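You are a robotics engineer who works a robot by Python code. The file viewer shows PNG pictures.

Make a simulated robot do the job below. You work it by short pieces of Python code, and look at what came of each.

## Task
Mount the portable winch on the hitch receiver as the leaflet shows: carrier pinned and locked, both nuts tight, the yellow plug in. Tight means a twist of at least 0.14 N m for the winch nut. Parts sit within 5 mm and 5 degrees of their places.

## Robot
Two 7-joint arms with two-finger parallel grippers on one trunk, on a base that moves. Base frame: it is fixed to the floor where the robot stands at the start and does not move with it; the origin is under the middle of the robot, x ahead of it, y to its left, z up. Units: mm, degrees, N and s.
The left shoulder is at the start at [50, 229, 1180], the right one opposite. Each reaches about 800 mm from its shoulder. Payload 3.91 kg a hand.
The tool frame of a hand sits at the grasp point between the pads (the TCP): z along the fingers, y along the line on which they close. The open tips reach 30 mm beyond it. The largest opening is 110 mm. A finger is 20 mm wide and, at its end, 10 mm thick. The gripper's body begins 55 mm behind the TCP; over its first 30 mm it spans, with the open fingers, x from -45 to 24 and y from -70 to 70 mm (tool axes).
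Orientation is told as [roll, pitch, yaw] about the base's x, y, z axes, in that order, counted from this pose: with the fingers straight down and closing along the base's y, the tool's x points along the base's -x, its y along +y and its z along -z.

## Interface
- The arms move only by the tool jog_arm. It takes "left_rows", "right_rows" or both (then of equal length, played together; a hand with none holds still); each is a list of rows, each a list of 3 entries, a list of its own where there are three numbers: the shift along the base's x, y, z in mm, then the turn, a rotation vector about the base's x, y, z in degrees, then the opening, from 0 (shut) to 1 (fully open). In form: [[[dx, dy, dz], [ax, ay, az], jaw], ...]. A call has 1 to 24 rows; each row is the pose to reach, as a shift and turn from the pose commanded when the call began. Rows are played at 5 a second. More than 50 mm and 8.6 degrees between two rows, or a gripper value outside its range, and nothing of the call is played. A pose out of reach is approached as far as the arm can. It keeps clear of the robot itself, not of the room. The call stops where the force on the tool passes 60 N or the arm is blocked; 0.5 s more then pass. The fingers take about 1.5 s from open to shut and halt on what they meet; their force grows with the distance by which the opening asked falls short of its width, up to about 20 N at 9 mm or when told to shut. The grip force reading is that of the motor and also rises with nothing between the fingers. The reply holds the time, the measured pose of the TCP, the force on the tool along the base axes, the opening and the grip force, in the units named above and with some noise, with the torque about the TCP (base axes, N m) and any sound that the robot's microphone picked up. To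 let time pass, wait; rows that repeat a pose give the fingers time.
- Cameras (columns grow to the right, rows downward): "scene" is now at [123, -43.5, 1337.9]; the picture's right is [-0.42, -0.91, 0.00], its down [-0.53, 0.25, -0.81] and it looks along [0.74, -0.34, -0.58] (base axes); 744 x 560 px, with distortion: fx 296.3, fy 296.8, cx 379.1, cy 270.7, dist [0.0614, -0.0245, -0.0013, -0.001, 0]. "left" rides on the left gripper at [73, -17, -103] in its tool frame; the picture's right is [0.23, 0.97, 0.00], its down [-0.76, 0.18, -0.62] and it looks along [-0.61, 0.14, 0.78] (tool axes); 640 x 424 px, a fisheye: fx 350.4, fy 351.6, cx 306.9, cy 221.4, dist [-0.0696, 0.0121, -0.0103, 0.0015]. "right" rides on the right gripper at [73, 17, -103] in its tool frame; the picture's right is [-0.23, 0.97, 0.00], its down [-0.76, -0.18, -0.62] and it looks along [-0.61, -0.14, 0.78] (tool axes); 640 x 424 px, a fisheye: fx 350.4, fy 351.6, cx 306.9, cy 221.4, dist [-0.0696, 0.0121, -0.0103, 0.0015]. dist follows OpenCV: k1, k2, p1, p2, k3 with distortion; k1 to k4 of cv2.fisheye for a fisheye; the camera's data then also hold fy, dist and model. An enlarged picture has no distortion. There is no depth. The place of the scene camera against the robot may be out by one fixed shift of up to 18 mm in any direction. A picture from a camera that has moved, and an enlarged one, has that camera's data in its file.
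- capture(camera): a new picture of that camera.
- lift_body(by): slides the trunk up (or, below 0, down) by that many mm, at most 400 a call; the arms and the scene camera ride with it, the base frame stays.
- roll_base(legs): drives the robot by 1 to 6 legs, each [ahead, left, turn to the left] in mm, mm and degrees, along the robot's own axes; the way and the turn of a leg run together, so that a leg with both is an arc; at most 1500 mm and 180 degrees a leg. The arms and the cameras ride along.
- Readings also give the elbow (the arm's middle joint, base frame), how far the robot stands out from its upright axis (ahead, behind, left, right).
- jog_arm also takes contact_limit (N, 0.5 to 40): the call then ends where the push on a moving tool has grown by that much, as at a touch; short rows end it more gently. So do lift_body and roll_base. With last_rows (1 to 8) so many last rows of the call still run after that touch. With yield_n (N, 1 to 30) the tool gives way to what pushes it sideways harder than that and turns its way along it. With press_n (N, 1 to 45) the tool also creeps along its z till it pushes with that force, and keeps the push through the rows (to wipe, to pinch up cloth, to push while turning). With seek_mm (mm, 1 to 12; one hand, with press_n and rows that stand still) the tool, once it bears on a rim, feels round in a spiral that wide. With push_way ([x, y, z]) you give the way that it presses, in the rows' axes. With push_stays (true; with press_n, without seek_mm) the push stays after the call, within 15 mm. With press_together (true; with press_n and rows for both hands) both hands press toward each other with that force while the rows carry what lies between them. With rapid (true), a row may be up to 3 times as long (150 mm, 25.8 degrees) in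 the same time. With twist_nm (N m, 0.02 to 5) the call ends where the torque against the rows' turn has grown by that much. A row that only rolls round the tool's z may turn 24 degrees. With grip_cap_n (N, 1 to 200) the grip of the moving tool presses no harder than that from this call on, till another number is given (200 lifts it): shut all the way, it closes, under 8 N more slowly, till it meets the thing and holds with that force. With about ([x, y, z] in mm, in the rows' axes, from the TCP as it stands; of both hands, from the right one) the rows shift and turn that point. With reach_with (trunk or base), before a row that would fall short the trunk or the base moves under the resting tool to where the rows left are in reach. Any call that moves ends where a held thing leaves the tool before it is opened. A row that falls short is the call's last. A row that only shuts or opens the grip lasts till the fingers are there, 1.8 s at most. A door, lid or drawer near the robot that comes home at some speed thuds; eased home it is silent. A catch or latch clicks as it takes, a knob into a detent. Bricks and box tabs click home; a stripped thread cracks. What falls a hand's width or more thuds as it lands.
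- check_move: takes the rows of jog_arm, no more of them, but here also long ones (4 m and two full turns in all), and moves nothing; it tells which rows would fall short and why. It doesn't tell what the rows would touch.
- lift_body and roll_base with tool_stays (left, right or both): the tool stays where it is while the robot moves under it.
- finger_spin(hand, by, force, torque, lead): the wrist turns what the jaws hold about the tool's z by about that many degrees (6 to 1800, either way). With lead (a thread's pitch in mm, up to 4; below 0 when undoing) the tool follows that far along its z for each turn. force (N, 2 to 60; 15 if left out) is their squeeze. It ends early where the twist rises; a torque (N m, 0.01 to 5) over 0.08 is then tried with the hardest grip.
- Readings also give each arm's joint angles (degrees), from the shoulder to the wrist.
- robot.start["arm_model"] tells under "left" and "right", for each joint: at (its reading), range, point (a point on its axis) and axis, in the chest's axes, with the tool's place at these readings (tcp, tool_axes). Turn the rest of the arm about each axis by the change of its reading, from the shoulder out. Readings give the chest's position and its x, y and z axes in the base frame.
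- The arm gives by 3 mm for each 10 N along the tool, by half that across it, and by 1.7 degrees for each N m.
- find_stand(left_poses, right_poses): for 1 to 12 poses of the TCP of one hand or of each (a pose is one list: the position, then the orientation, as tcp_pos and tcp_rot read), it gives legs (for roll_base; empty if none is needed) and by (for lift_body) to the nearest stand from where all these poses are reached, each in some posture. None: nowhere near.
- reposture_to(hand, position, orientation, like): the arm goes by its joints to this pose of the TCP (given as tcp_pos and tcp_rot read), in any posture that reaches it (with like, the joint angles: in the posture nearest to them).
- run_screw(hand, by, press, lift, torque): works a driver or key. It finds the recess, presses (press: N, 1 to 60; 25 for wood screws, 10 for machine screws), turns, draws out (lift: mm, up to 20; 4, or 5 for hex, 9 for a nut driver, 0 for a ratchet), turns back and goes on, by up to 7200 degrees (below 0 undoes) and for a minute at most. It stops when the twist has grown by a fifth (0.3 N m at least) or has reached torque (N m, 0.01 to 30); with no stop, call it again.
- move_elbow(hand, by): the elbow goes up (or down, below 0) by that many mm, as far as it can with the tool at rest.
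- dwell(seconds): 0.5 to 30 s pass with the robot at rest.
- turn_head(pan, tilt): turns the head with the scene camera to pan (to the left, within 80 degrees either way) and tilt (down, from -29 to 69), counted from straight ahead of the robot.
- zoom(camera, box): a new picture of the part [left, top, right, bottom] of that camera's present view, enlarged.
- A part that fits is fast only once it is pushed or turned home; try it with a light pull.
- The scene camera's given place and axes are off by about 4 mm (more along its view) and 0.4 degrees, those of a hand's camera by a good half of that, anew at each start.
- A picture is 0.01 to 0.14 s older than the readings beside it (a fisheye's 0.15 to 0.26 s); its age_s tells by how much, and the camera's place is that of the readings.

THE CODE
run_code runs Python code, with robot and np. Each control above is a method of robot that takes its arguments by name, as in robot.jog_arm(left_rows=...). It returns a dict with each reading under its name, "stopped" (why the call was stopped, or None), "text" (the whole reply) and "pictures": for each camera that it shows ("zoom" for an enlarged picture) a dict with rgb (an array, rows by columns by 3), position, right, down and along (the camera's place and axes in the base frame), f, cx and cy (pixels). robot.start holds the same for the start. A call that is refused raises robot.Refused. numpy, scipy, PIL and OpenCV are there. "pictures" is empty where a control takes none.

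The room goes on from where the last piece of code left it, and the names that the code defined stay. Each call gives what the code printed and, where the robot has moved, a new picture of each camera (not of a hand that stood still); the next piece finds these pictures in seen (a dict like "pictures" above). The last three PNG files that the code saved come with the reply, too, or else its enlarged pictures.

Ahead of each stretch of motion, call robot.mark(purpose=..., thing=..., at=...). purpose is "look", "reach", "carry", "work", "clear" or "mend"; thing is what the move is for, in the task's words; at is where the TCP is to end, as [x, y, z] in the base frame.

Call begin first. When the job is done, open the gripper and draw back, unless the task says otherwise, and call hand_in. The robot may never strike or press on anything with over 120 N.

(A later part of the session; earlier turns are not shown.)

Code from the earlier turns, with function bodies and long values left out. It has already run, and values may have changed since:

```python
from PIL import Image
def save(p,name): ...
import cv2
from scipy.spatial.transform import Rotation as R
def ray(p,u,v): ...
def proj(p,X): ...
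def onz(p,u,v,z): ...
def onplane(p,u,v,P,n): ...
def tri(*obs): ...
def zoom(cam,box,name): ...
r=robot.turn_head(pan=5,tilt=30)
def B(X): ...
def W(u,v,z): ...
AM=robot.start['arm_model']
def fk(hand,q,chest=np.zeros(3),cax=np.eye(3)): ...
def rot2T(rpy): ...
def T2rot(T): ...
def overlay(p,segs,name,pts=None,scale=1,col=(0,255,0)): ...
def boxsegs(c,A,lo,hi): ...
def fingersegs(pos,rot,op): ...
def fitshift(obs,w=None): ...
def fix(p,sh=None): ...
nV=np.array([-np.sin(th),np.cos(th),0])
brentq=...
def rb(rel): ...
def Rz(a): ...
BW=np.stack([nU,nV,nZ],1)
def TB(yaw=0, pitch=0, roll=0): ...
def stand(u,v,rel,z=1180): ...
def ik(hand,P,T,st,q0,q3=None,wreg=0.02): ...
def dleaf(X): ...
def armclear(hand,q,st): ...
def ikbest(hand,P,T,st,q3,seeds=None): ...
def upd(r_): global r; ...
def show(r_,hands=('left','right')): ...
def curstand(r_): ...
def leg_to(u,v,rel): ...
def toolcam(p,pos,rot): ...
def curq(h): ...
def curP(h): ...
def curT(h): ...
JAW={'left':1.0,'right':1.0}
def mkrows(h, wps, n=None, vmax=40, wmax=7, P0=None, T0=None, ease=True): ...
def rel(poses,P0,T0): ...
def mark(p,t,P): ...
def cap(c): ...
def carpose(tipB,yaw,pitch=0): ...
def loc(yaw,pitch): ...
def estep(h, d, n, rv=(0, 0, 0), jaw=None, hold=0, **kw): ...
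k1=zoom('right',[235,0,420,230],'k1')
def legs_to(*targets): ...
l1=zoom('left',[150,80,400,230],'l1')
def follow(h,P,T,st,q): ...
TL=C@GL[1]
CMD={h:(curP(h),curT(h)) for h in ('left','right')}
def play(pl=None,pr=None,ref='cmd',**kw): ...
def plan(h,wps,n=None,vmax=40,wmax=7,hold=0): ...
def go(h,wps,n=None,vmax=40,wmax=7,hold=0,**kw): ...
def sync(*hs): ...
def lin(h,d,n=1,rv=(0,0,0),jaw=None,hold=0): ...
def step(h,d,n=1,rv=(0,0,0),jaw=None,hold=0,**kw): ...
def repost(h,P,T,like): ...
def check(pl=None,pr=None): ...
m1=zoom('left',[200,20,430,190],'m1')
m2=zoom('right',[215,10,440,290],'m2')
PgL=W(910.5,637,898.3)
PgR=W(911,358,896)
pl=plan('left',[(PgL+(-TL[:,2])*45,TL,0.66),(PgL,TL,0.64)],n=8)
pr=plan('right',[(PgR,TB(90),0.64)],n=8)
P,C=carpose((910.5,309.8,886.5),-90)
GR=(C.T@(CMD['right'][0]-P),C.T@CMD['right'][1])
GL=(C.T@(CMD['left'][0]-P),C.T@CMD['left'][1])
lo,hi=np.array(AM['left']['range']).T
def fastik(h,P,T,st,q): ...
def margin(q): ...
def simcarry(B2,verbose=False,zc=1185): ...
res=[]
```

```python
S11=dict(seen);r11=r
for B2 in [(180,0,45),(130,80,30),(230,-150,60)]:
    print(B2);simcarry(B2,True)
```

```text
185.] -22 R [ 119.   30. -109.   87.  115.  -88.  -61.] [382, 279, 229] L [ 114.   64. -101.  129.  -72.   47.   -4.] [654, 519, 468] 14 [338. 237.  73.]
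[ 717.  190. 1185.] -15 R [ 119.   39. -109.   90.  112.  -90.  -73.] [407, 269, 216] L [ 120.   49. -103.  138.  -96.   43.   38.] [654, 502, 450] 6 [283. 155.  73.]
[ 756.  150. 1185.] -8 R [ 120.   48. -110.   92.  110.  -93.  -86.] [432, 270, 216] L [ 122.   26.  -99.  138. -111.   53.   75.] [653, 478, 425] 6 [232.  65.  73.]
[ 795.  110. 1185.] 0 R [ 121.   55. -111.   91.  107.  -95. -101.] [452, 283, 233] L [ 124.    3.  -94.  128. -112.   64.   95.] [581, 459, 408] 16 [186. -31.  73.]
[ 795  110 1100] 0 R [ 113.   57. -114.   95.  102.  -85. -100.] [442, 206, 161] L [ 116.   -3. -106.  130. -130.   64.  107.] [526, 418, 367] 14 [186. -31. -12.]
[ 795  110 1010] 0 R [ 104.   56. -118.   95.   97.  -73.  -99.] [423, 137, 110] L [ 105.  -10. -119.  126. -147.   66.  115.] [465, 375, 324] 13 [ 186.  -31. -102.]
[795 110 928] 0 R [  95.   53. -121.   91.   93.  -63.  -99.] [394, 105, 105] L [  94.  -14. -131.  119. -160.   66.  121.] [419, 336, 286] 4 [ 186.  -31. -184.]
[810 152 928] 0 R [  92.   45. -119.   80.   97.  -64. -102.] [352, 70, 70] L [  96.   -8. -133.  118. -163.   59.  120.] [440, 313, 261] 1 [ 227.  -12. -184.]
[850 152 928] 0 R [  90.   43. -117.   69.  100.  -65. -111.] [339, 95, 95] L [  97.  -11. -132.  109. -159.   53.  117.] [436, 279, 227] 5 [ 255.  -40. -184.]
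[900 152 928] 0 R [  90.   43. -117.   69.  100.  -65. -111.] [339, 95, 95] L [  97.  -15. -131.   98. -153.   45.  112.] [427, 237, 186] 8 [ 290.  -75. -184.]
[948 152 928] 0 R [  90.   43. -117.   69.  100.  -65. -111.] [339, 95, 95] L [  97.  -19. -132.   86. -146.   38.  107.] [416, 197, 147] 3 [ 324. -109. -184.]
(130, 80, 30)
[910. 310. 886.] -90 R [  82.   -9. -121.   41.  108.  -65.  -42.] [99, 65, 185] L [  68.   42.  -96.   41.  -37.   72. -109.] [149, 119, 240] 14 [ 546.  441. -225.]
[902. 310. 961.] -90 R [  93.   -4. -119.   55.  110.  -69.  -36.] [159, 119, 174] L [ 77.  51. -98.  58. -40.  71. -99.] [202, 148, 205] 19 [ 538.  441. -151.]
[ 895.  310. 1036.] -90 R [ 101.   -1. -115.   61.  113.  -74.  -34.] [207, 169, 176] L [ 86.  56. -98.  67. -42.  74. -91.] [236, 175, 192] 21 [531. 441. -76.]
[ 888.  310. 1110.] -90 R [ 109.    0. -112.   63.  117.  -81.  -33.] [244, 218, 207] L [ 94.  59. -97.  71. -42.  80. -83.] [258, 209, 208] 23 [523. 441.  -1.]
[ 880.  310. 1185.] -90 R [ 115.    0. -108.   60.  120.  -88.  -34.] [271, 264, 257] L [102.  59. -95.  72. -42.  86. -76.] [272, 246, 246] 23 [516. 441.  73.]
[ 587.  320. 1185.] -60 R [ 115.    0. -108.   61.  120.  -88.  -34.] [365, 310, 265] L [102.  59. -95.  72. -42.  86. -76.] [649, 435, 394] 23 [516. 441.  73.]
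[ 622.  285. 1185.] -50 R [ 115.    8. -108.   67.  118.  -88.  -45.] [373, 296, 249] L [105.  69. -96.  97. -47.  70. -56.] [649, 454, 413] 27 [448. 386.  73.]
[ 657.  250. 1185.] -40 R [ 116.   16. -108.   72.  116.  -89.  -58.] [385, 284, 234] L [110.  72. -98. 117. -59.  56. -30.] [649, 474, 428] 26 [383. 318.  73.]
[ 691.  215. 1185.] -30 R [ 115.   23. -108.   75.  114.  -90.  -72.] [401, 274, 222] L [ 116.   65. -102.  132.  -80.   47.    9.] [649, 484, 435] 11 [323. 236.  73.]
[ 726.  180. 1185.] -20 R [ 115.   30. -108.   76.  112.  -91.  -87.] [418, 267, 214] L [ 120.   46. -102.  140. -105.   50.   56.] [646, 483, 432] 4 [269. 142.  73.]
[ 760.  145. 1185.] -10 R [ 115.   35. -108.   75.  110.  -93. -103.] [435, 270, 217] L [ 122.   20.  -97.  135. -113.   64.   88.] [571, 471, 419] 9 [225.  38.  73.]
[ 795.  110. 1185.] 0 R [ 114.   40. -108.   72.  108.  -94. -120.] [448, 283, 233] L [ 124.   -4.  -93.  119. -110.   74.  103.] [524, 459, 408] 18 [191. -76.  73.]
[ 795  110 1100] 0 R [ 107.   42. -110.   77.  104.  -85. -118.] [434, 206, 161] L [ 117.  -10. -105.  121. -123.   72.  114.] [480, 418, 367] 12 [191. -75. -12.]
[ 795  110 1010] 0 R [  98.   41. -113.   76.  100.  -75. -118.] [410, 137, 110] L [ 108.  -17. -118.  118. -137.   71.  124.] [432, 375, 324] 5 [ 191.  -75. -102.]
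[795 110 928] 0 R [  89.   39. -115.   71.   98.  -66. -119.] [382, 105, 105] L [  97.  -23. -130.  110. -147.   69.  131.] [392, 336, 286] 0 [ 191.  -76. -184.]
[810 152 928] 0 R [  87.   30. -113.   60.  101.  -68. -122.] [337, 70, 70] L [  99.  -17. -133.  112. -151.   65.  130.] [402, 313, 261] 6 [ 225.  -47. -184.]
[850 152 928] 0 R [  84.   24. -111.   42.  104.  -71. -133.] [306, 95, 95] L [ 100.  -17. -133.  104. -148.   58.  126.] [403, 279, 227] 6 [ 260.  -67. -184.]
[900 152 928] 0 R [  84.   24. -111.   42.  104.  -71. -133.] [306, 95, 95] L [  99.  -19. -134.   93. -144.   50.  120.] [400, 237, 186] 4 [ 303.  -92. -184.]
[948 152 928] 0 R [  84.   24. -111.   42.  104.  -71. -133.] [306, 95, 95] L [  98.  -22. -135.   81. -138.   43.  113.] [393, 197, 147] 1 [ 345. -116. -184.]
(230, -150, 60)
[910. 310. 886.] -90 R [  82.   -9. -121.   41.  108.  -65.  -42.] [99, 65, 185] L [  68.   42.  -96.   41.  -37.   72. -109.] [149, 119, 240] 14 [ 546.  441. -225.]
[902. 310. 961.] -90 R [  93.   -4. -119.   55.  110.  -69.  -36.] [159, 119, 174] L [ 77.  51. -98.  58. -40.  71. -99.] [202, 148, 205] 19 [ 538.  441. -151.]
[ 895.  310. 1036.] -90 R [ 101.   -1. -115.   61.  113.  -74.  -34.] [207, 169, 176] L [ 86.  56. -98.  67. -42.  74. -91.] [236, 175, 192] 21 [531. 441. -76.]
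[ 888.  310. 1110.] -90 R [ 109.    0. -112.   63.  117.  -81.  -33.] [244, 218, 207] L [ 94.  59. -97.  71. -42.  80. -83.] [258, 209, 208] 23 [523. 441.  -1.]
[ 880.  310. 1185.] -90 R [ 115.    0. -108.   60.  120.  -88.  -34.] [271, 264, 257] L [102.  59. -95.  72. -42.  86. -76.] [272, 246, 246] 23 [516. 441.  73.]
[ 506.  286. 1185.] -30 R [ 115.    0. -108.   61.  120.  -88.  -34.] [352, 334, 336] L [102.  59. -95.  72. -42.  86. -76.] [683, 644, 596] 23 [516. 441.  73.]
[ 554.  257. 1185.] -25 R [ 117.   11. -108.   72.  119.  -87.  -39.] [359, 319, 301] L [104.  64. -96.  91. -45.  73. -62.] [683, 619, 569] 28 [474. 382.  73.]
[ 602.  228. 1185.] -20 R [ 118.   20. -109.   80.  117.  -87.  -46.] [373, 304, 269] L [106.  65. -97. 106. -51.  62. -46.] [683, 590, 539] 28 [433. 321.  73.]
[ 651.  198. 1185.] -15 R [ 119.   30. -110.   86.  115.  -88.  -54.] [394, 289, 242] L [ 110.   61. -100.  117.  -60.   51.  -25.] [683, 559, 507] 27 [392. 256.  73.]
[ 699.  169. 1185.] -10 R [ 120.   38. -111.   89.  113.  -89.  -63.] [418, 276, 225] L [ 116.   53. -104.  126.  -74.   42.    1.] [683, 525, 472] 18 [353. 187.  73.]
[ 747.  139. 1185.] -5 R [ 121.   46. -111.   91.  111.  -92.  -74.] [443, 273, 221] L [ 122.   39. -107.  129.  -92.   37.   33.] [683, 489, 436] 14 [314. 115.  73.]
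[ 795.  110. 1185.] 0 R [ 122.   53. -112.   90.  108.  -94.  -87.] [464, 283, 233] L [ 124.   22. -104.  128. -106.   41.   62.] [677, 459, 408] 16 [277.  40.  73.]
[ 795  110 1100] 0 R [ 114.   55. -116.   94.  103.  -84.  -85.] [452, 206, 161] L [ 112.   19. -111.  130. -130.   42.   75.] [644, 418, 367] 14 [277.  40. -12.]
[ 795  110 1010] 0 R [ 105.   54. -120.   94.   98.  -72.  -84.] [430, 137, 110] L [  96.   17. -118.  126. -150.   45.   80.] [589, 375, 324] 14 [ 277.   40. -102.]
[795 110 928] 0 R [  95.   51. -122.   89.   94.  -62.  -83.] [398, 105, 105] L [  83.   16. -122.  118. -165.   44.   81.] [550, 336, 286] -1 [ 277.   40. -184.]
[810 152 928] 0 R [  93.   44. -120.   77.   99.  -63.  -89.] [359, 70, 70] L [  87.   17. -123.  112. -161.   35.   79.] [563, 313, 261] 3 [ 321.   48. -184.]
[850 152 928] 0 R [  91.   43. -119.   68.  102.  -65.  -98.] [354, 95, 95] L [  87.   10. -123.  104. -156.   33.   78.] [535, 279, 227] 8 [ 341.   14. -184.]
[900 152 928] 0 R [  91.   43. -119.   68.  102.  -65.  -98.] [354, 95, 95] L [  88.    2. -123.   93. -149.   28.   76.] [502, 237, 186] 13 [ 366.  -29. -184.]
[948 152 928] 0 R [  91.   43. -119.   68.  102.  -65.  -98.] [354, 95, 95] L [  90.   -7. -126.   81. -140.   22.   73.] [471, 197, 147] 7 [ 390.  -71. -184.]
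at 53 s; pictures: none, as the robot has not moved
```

```python
def carnow():
    T=CMD['right'][1]@GR[1].T;return CMD['right'][0]-T@GR[0],T
def carplan(wps,n=None,vmax=30,wmax=4,hold=0):
    P0,C0=carnow()
    offL=(C0.T@(CMD['left'][0]-P0),C0.T@CMD['left'][1])
    ps=mkrows('right',[(P,C,None) for P,C in wps],n,vmax,wmax,P0=P0,T0=C0);ps+=[ps[-1]]*hold
    return [(P+C@offL[0],C@offL[1],JAW['left']) for P,C,_ in ps],[(P+C@GR[0],C@GR[1],JAW['right']) for P,C,_ in ps]
mark('carry','carrier',W(762,152,937))
P0,C0=carnow()
play(*carplan([(P0+[0,0,25],C0)],n=5,hold=3));show(r)
```

```text
stopped: None t 54.5
left B [912.25 639.21 919.2 ] rot [ 0.1 44.7 90.1] F [ 0.18  3.66 -6.7 ] M [ 0.28 -0.12  0.14] open 51.0 gf 20.1 q [  70.   45.  -96.   46.  -38.   72. -106.] elb [ 637.  760. 1177.] [163, 128, 233]
right B [911.99 358.46 921.8 ] rot [-0.1  0.1 90.1] F [ 0.86 -0.91  2.3 ] M [-0.09  0.08  0.16] open 50.8 gf 19.3 q [  85.   -8. -119.   44.  108.  -67.  -40.] elb [ 716.  159. 1223.] [115, 82, 184]
base [ 364.18  329.6  1256.5 ] -0.10000000000000142 head [15.0, 44.9]
at 55 s; pictures: scene, right, left
```

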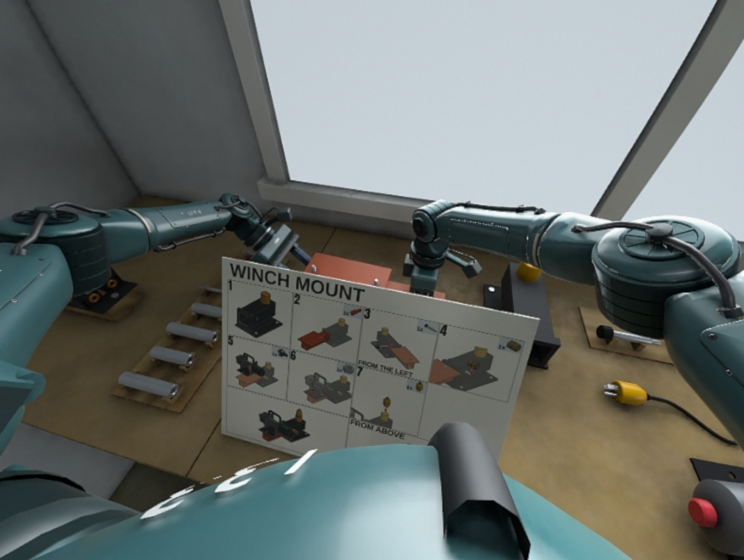

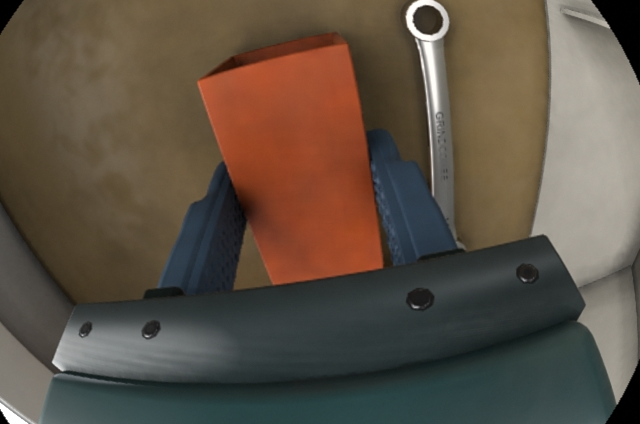

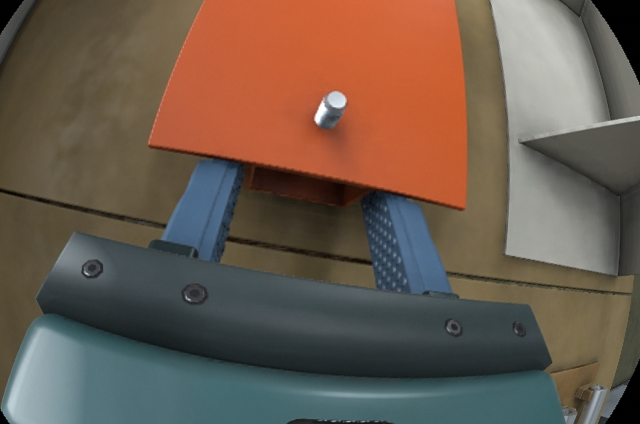

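```python
S12=dict(seen);r12=r
n1=zoom('right',[170,10,420,260],'n1');n2=zoom('left',[130,50,490,260],'n2');n3=zoom('scene',[280,190,480,320],'n3')
print(r['text'])
```

```text
t: 54.5
left_tcp_pos: [1044.6, 386.8, 919.2]
left_tcp_rot: [0.1, 44.7, 75.4]
left_contact_force: [1.1, 3.5, -6.7]
left_mean force: [0.95, 3.07, -6.59]
left_moment: [0.24, -0.19, 0.14]
left_opening: 51.0
left_gripper_force: 20.1
left_joint angles: [70.5, 44.9, -96.4, 46.3, -38.5, 71.8, -106.3]
left_elbow: [809.3, 573.5, 1176.9]
right_tcp_pos: [973.1, 115.3, 921.8]
right_tcp_rot: [-0.1, 0.1, 75.4]
right_contact_force: [0.6, -1.1, 2.3]
right_mean force: [-0.36, -0.84, 0.93]
right_moment: [-0.07, 0.1, 0.16]
right_opening: 50.8
right_gripper_force: 19.3
right_joint angles: [85.4, -8.0, -119.1, 44.4, 107.8, -67.1, -40.4]
right_elbow: [733.3, -27.8, 1222.9]
left joints allow a turn about the tool's z of: [70.0, -290.0]
right joints allow a turn about the tool's z of: [220.0, -130.0]
trunk travel left (down, up): [-478.0, 25.0]
robot x, y, heading: [435.9, 226.4, -14.8]
stands out: [604.0, 295.0, 501.0, 295.0]
chest position: [437.2, 224.8, 1256.5]
chest axes: [[0.9662, -0.2578, -0.001], [0.2578, 0.9662, -0.0008], [0.0012, 0.0005, 1.0]]
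head pan, tilt: [15.0, 44.9]
at 55 s; pictures: n1.png, n2.png, n3.png
```

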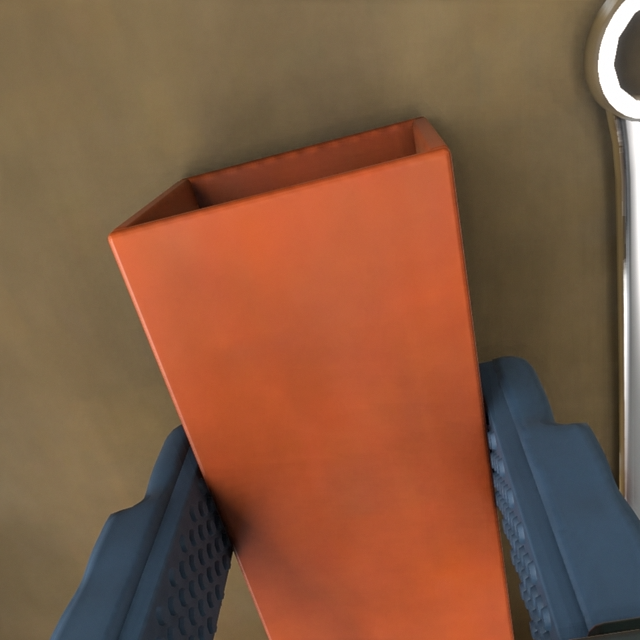

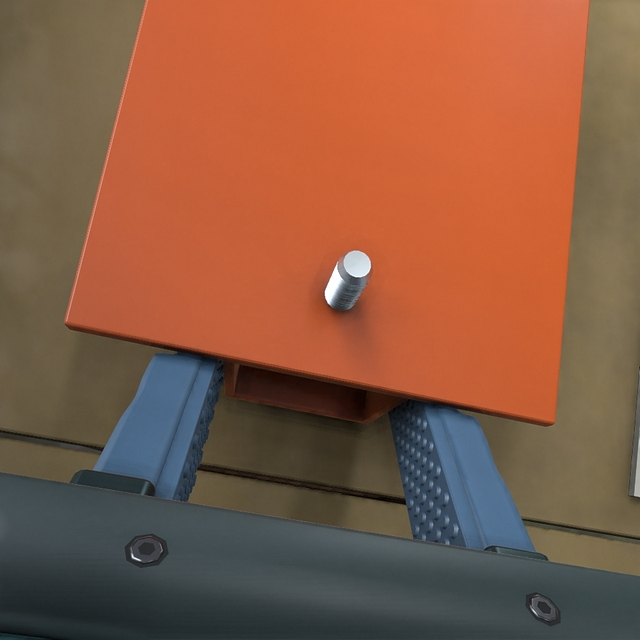

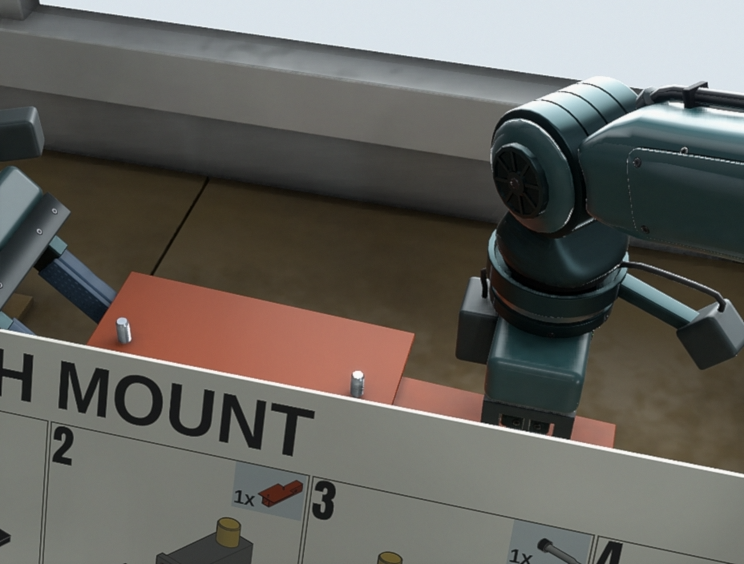

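```python
def bywidth(p,a,b,w,lo_=700,hi_=1400):
    z=brentq(lambda z:np.linalg.norm(onz(p,*a,z)-onz(p,*b,z))-w,lo_,min(hi_,p['position'][2]-5));return B(onz(p,*a,z)),B(onz(p,*b,z))
print('tip top now',bywidth(n1,(108,238),(451,148),50.8),'bottom',bywidth(n1,(187,178),(423,117),50.8))
print('tip top before',bywidth(S11['right'],(176.5,119),(360.5,71),50.8),bywidth(m2,(106,175),(337,115),50.8))
print('rear now',bywidth(n2,(64,322),(556,422),120),'before',bywidth(S11['left'],(138,157),(475,222),120),bywidth(m1,(47,276),(555,396),120))
print(S11['right']['position']@BW,n1['position']@BW)
```

```text
tip top now (array([936.89, 305.17, 915.18]), array([886.09, 305.08, 915.18])) bottom (array([937.  , 307.92, 857.96]), array([886.2 , 308.33, 857.96]))
tip top before (array([937.04, 308.66, 914.5 ]), array([886.24, 308.12, 914.5 ])) (array([934.93, 309.53, 913.12]), array([884.13, 309.59, 913.12]))
rear now (array([971.93, 629.48, 932.27]), array([851.93, 629.29, 932.27])) before (array([971.4 , 633.02, 916.16]), array([851.41, 632.46, 916.16])) (array([969.87, 631.83, 915.11]), array([849.87, 632.1 , 915.11]))
[ 894.7   284.86 1000.6 ] [ 894.98  285.76 1025.3 ]
at 55 s; pictures: none, as the robot has not moved
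```

```python
mark('mend','carrier',W(911,358,900))
for i in range(3):
    step('right',(0,0,-4),n=1,hold=2,contact_limit=25)
    print(r['stopped'],r['t'],B(curP('right')),B(r['right_contact_force']),B(r.get('right_mean force',[0,0,0])),B(r['right_moment']),r['right_opening'],r['right_gripper_force'],'L',B(r['left_contact_force']),B(curP('left')))
    if r['stopped'] or r['right_contact_force'][2]>14: break
```

```text
None 55.3 [911.89 358.43 921.8 ] [-1.78 -3.05  9.8 ] [-1.58 -2.52  9.19] [ 0.02 -0.    0.2 ] 50.8 19.5 L [ 1.73  3.66 -8.1 ] [911.84 639.21 919.  ]
None 56.1 [911.89 358.43 921.8 ] [-3.98 -4.15 18.  ] [-3.88 -3.89 17.43] [-0.08  0.06  0.25] 50.8 19.8 L [ 2.06  4.37 -7.9 ] [910.33 639.85 918.8 ]
at 56 s; pictures: scene
```

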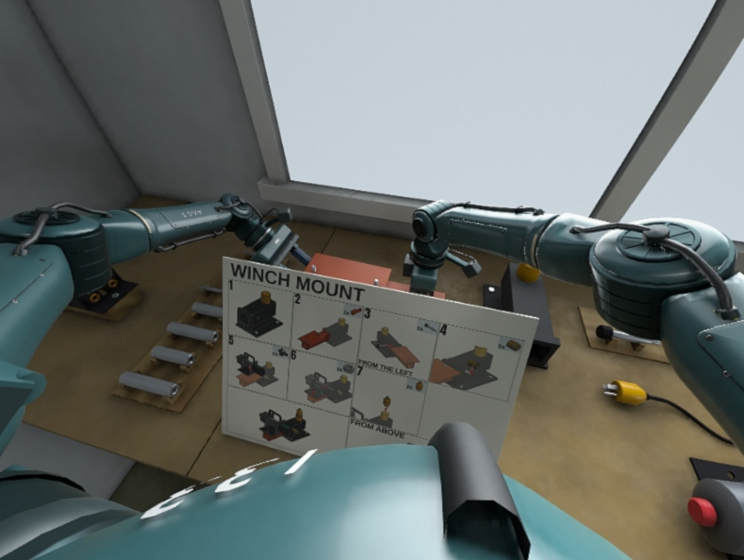

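```python
mark('carry','carrier',W(762,152,960))
step('right',(0,0,28),n=6,hold=4);show(r)
n1=zoom('right',[170,10,420,260],'n1')
```

```text
stopped: None t 58.2
left B [910.69 638.08 920.4 ] rot [ 0.1 45.8 90.2] F [ 0.54  3.45 -7.3 ] M [-0.42 -0.01  0.07] open 51.0 gf 19.9 q [  70.   45.  -96.   46.  -38.   73. -107.] elb [ 636.  759. 1176.] [161, 127, 233]
right B [912.32 356.79 938.6 ] rot [ 0.   0.5 90. ] F [ -1.15  -3.09 -12.6 ] M [-0.24  0.01  0.01] open 50.8 gf 20.0 q [  88.   -7. -118.   47.  107.  -69.  -39.] elb [ 717.  150. 1231.] [129, 95, 183]
base [ 364.16  329.7  1257.3 ] -0.10000000000000142 head [15.0, 44.9]
at 58 s; pictures: scene, right, n1.png
```

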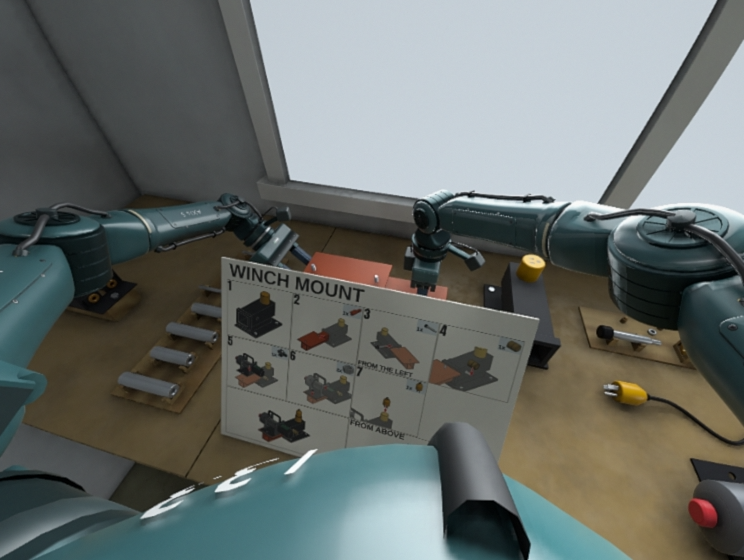

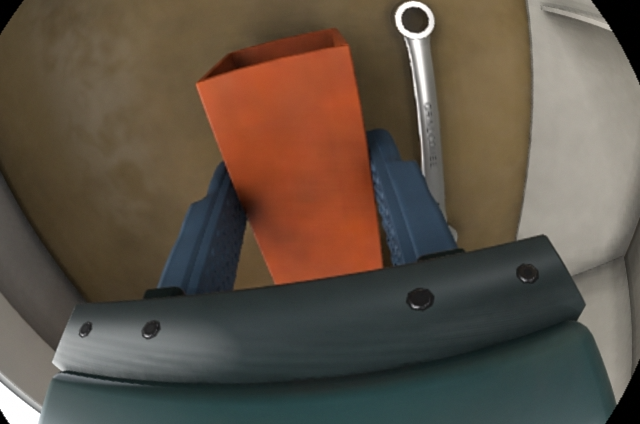

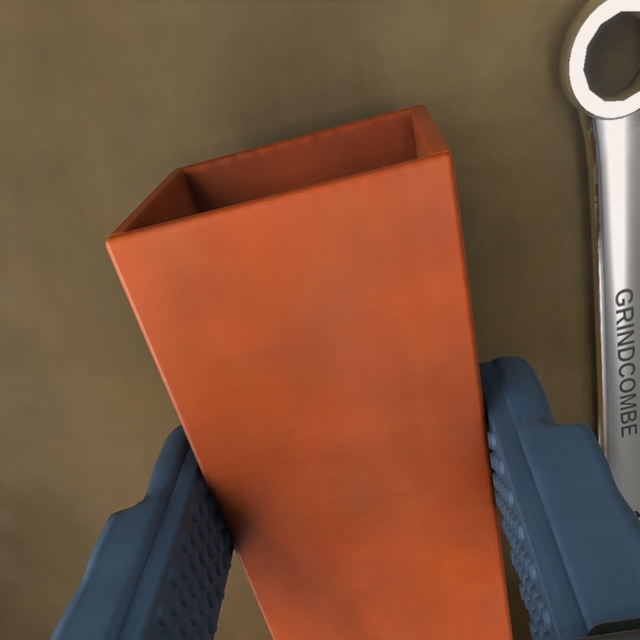

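```python
def tipInHand():
    p=robot.capture(camera='right')['pictures']['right'];return p
# re-base the carrier frame on the present commanded poses
P,C=carpose((911.5,305.5,903),-90)
GR=(C.T@(CMD['right'][0]-P),C.T@CMD['right'][1]);GL=(C.T@(CMD['left'][0]-P),C.T@CMD['left'][1]);print(GR[0],GL[0])
P0,C0=carnow()
play(*carplan([(P0+[0,0,30],C0)],n=5,hold=3));show(r)
n4=zoom('right',[170,10,420,260],'n4')
```

```text
[-52.5  -0.5  38. ] [-331.5   -1.    20.3]
stopped: None t 59.9
left B [910.85 639.05 952.4 ] rot [ 0.1 45.3 90.1] F [ 0.47  3.33 -8.7 ] M [-0.18 -0.03  0.03] open 50.9 gf 20.2 q [  74.   48.  -97.   51.  -38.   72. -103.] elb [ 632.  773. 1195.] [179, 138, 220]
right B [912.16 356.64 969.9 ] rot [ 0.   0.1 90. ] F [  0.21  -3.56 -12.2 ] M [-0.13  0.03  0.02] open 50.8 gf 19.9 q [  90.   -5. -116.   50.  107.  -71.  -38.] elb [ 723.  141. 1254.] [150, 117, 184]
base [ 364.16  329.7  1261.1 ] -0.10000000000000142 head [15.0, 44.9]
at 60 s; pictures: scene, right, left, n4.png
```

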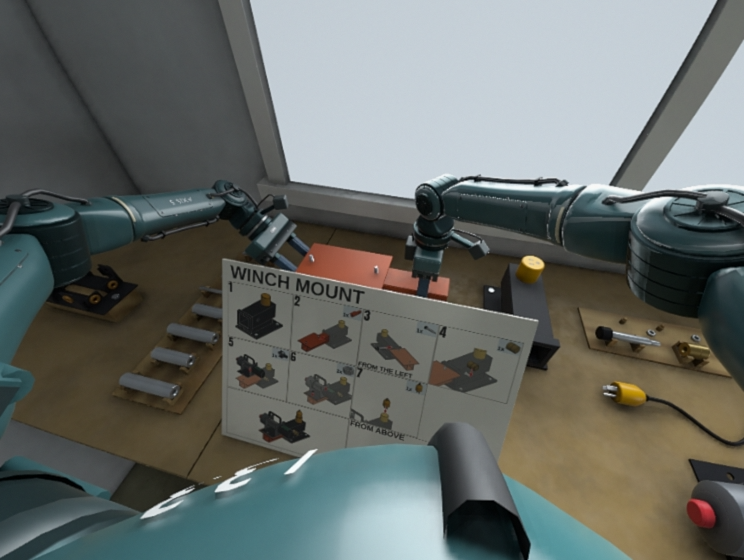

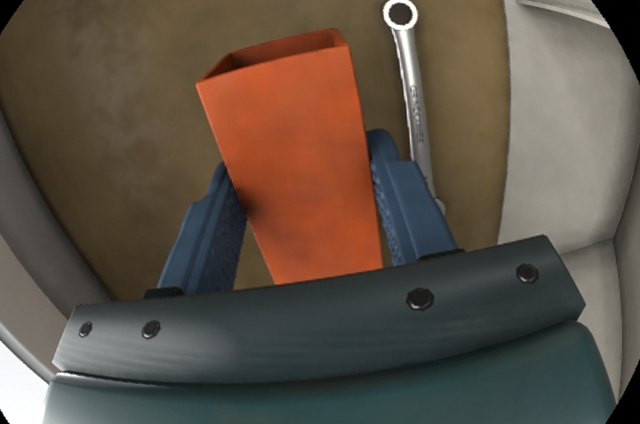

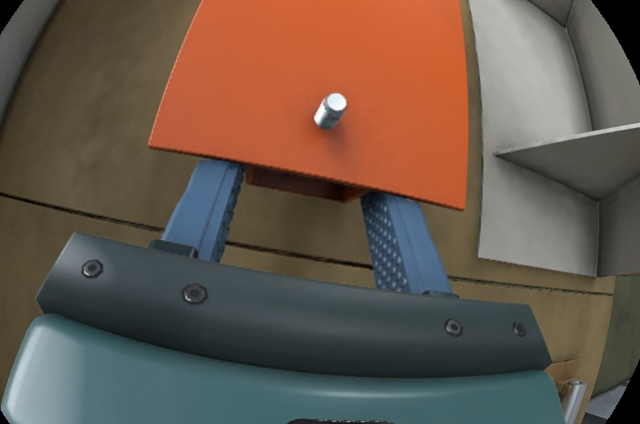

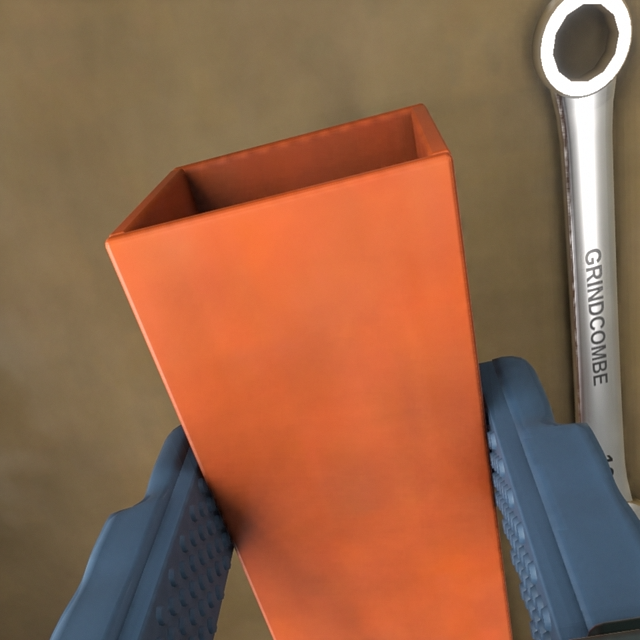

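```python
def slip():
    p=robot.zoom(camera='right',box=[170,10,420,260])['pictures']['zoom']
    g=lambda q:cv2.cvtColor(q['rgb'],cv2.COLOR_RGB2LAB)[:,:,1].astype(np.float32)
    a,b=g(n4),g(p);out=[]
    for (x,y) in ((106,241),(451,151)):
        t=a[y-30:y+30,x-30:x+30];m=cv2.matchTemplate(b,t,cv2.TM_CCOEFF_NORMED);_,s,_,l=cv2.minMaxLoc(m);out.append((l[0]+30-x,l[1]+30-y,round(s,2)))
    return out
P0,C0=carnow()
pl,pr=carplan([(W(885,305.5,1185),C0)],vmax=28)
print(len(pl),check(pl,pr))
play(pl,pr);show(r);print(slip())
```

```text
12 every row is in reach
stopped: None t 62.8
left B [ 886.68  638.19 1203.2 ] rot [ 0.3 45.1 90.4] F [-0.32  4.36 -9.3 ] M [-0.06 -0.07  0.01] open 50.9 gf 19.9 q [103.  59. -95.  70. -42.  88. -76.] elb [ 589.  810. 1295.] [268, 248, 254]
right B [ 885.59  357.01 1224.2 ] rot [ 0.1  0.5 90.2] F [ -0.42  -3.52 -11.1 ] M [-0.16  0.07  0.02] open 50.8 gf 19.5 q [ 116.   -2. -104.   55.  119.  -94.  -36.] elb [ 694.  128. 1388.] [271, 273, 283]
base [ 364.16  329.7  1258.3 ] -0.10000000000000142 head [15.0, 44.9]
[(3, -5, 0.93), (-1, -3, 0.95)]
at 63 s; pictures: scene, right, left, 126_zoom.png
```

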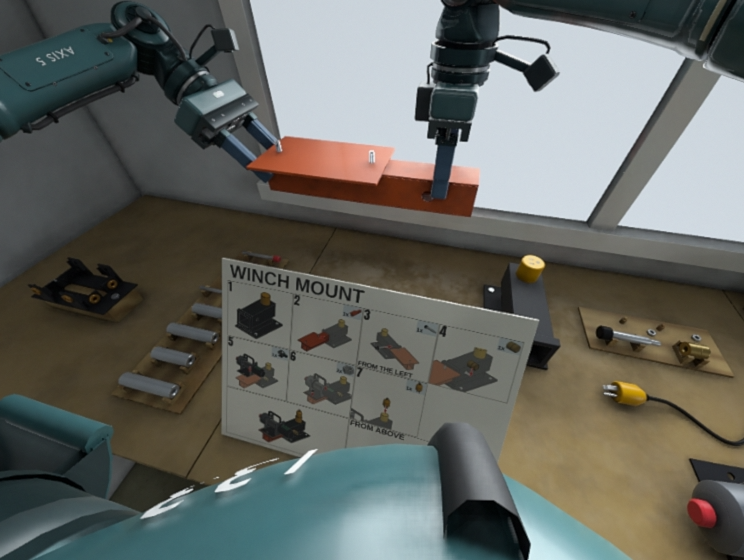

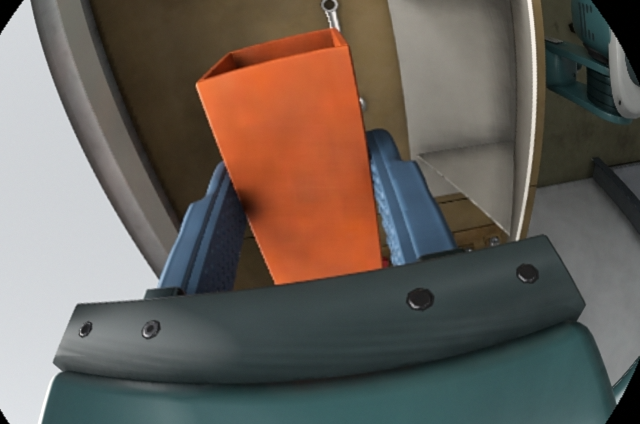

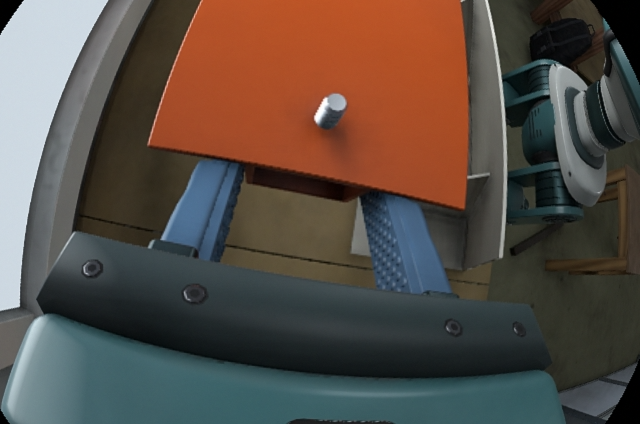

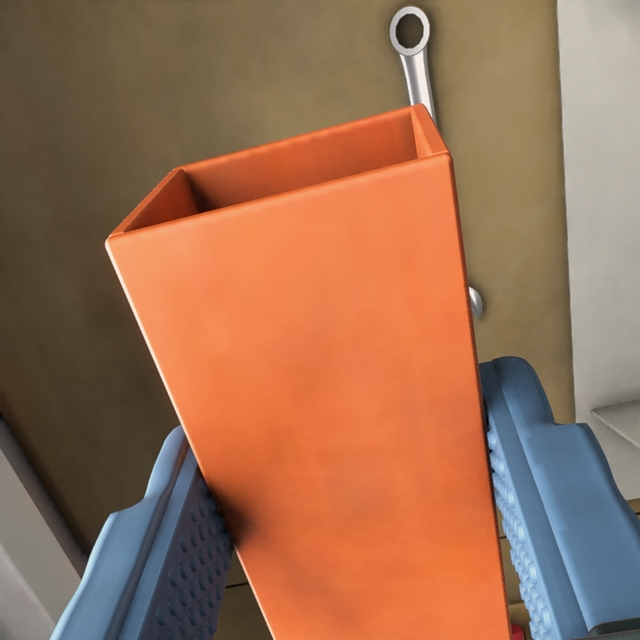

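```python
S13=dict(seen);p=S13['left']
for k,px,z in [('stool foot a',(547,264),0),('stool foot b',(562,233),0),('stool top',(625,175),450),('stool top2',(622,268),450),('bag',(560,55),50),('bag2',(535,40),0),('furn',(535,20),0)]:
    print(k,B(onz(p,*px,z)).round())
zoom('left',[490,0,640,300],'o1');zoom('right',[520,0,640,230],'o2')
```

```text
stool foot a [-670.  483.    0.]
stool foot b [-808.  285.    0.]
stool top [-976.  -38.  450.]
stool top2 [-912.  489.  450.]
bag [ -961. -1069.    50.]
bag2 [ -719. -1101.     0.]
furn [ -799. -1373.     0.]
at 63 s; pictures: o1.png, o2.png
```

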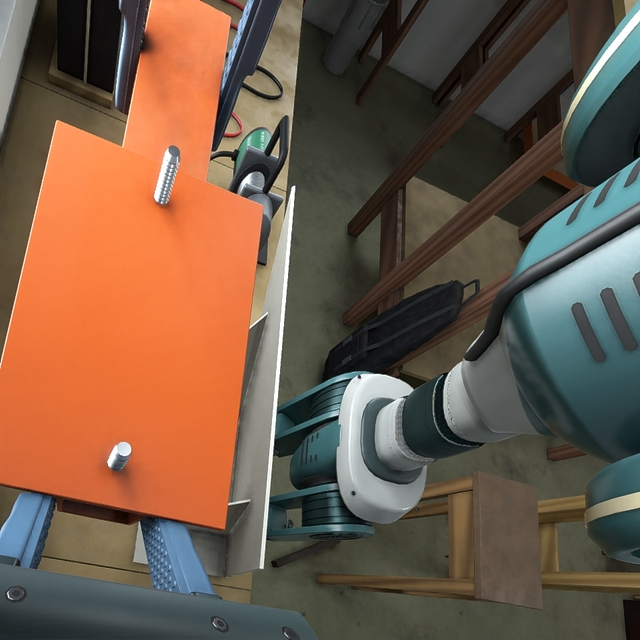

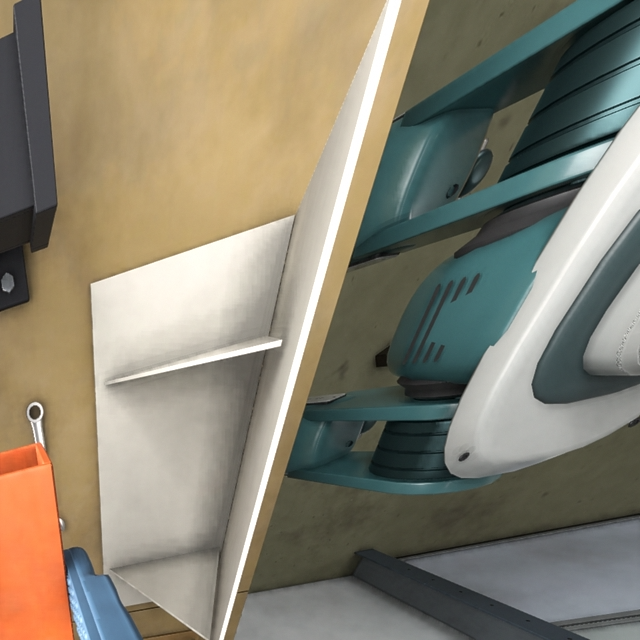

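```python
def rebase(r_old):
    # carry the commanded poses along with the base
    (c0,A0),(c1,A1)=curstand(r_old),curstand(r)
    x0,y0,h0=r_old['robot x, y, heading'];x1,y1,h1=r['robot x, y, heading']
    Rr=Rz(h1-h0)
    for h in CMD:
        P,T=CMD[h];CMD[h]=(Rr@(P-[x0,y0,0])+[x1,y1,0],Rr@T)
print(simcarry((220,-130,57)))
lg=legs_to((220,-130,57));print(lg)
ro=r;upd(robot.roll_base(legs=lg));rebase(ro);show(r);print(slip())
for h in CMD: print(B(CMD[h][0]))
```

```text
-2.862568697603227
[[-360.4767713032065, -349.8053082835246, 57.099999999999994]]
stopped: None t 66.7
left B [ 240.    477.43 1203.6 ] rot [  0.3  45.  148.2] F [-3.35  2.53 -9.5 ] M [ 0.05 -0.1   0.06] open 50.9 gf 19.9 q [103.  59. -95.  70. -42.  88. -76.] elb [ -65.  315. 1296.] [672, 630, 582]
right B [ 477.56  328.95 1222.7 ] rot [  0.3   0.5 148. ] F [  3.27  -3.38 -11.8 ] M [-0.17 -0.17  0.12] open 50.8 gf 19.7 q [ 116.   -2. -104.   55.  119.  -93.  -36.] elb [ 571.   42. 1388.] [351, 340, 344]
base [ 226.06 -125.96 1257.6 ] 57.599999999999994 head [15.0, 44.9]
  > cut short: leg 1
[(1, 11, 0.9), (48, 370, 0.91)]
[ 244.09  477.65 1205.3 ]
[ 480.19  328.99 1223.  ]
at 67 s; pictures: scene, right, left, 131_zoom.png
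```

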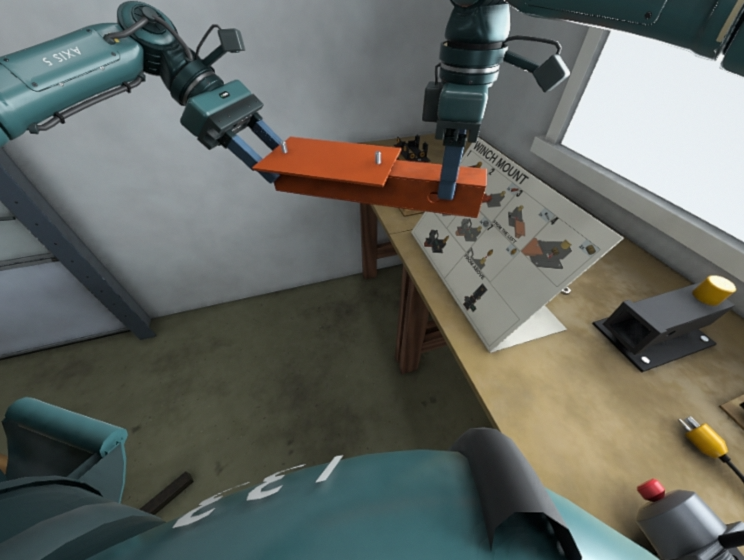

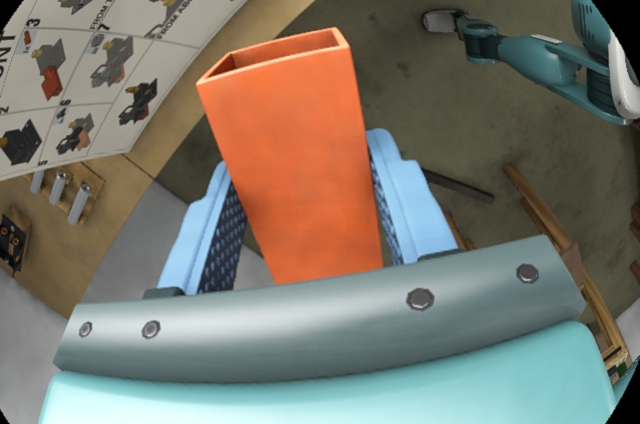

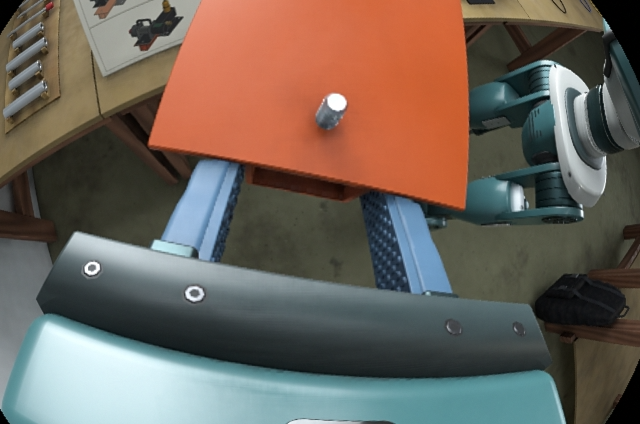

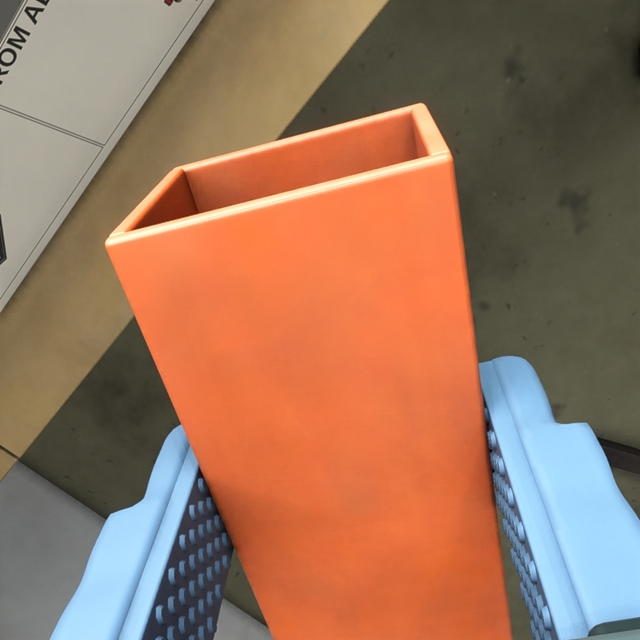

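```python
print(r['text'])
S14=dict(seen)
upd(robot.turn_head(pan=-40,tilt=42))
p=cap('scene');S15={'scene':p};save(p,'p0.png')
c=proj(p,W(880,150,930))[0];print(c)
p1=zoom('scene',[c[0]-75,c[1]-60,c[0]+75,c[1]+55],'p1')
```

```text
t: 66.7
left_tcp_pos: [353.3, 400.9, 1203.6]
left_tcp_rot: [0.3, 45.0, 133.5]
left_contact_force: [-2.6, 3.3, -9.5]
left_moment: [0.02, -0.11, 0.06]
left_opening: 50.9
left_gripper_force: 19.9
left_joint angles: [103.0, 59.1, -95.3, 70.2, -41.8, 87.6, -76.3]
left_elbow: [17.4, 321.4, 1295.6]
right_tcp_pos: [545.4, 197.0, 1222.7]
right_tcp_rot: [0.3, 0.5, 133.3]
right_contact_force: [2.3, -4.1, -11.8]
right_moment: [-0.21, -0.12, 0.12]
right_opening: 50.8
right_gripper_force: 19.7
right_joint angles: [115.5, -1.9, -104.4, 54.7, 119.2, -93.4, -36.2]
right_elbow: [563.0, -104.5, 1388.3]
trunk travel left (down, up): [-479.0, 24.0]
robot x, y, heading: [186.7, -179.2, 42.9]
stands out: [578.0, 295.0, 545.0, 295.0]
chest position: [185.7, -181.5, 1257.6]
chest axes: [[0.7329, 0.6803, -0.0017], [-0.6803, 0.7329, -0.0005], [0.0009, 0.0015, 1.0]]
head pan, tilt: [15.0, 44.9]
cut short: leg 1
[360.44 254.96]
at 68 s; pictures: scene, p0.png, p1.png
```

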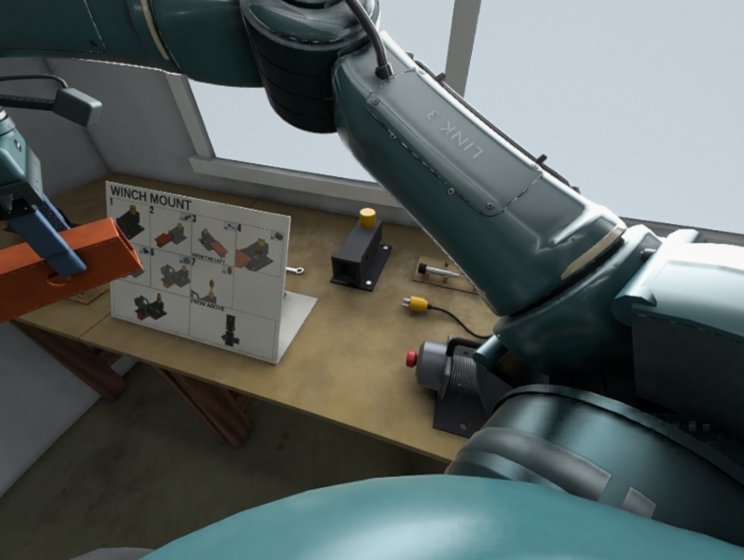

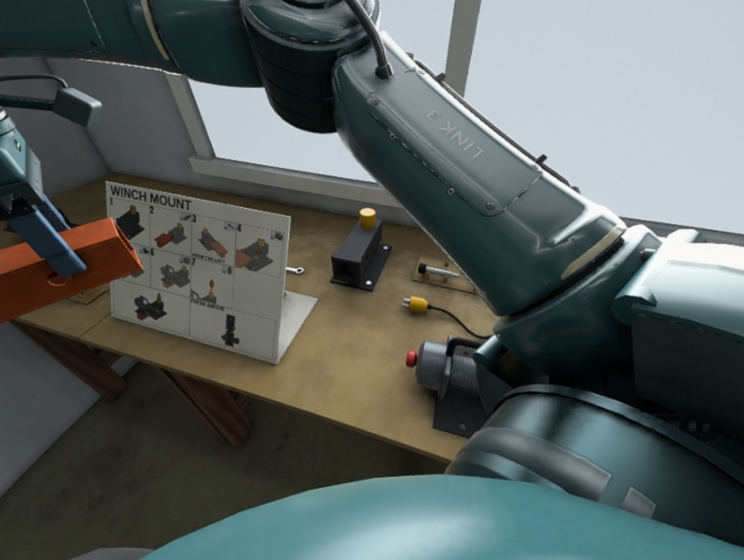

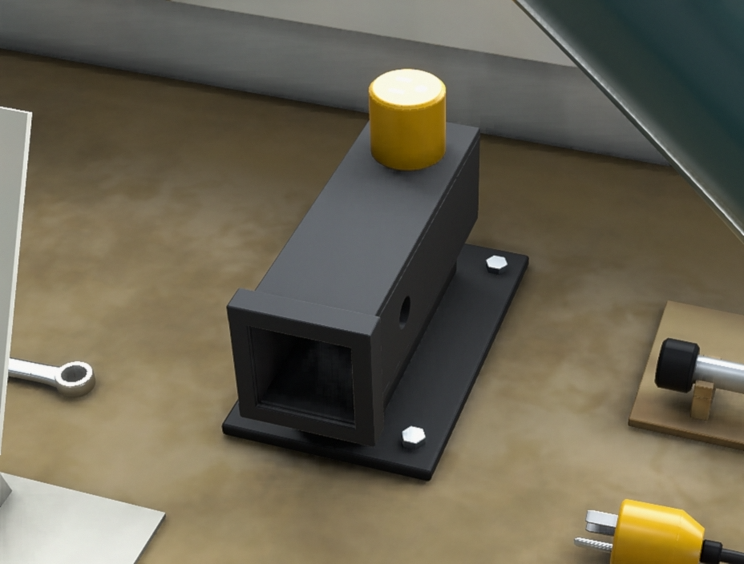

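```python
def bright(p,name,g=0.55):
    Image.fromarray((255*(p['rgb']/255.)**g).astype(np.uint8)).save(name)
p2=zoom('scene',[322,240,402,300],'p2');bright(p2,'p2.png')
p3=zoom('scene',[255,205,400,370],'p3')
```

```text
at 68 s; pictures: p2.png, p3.png
```

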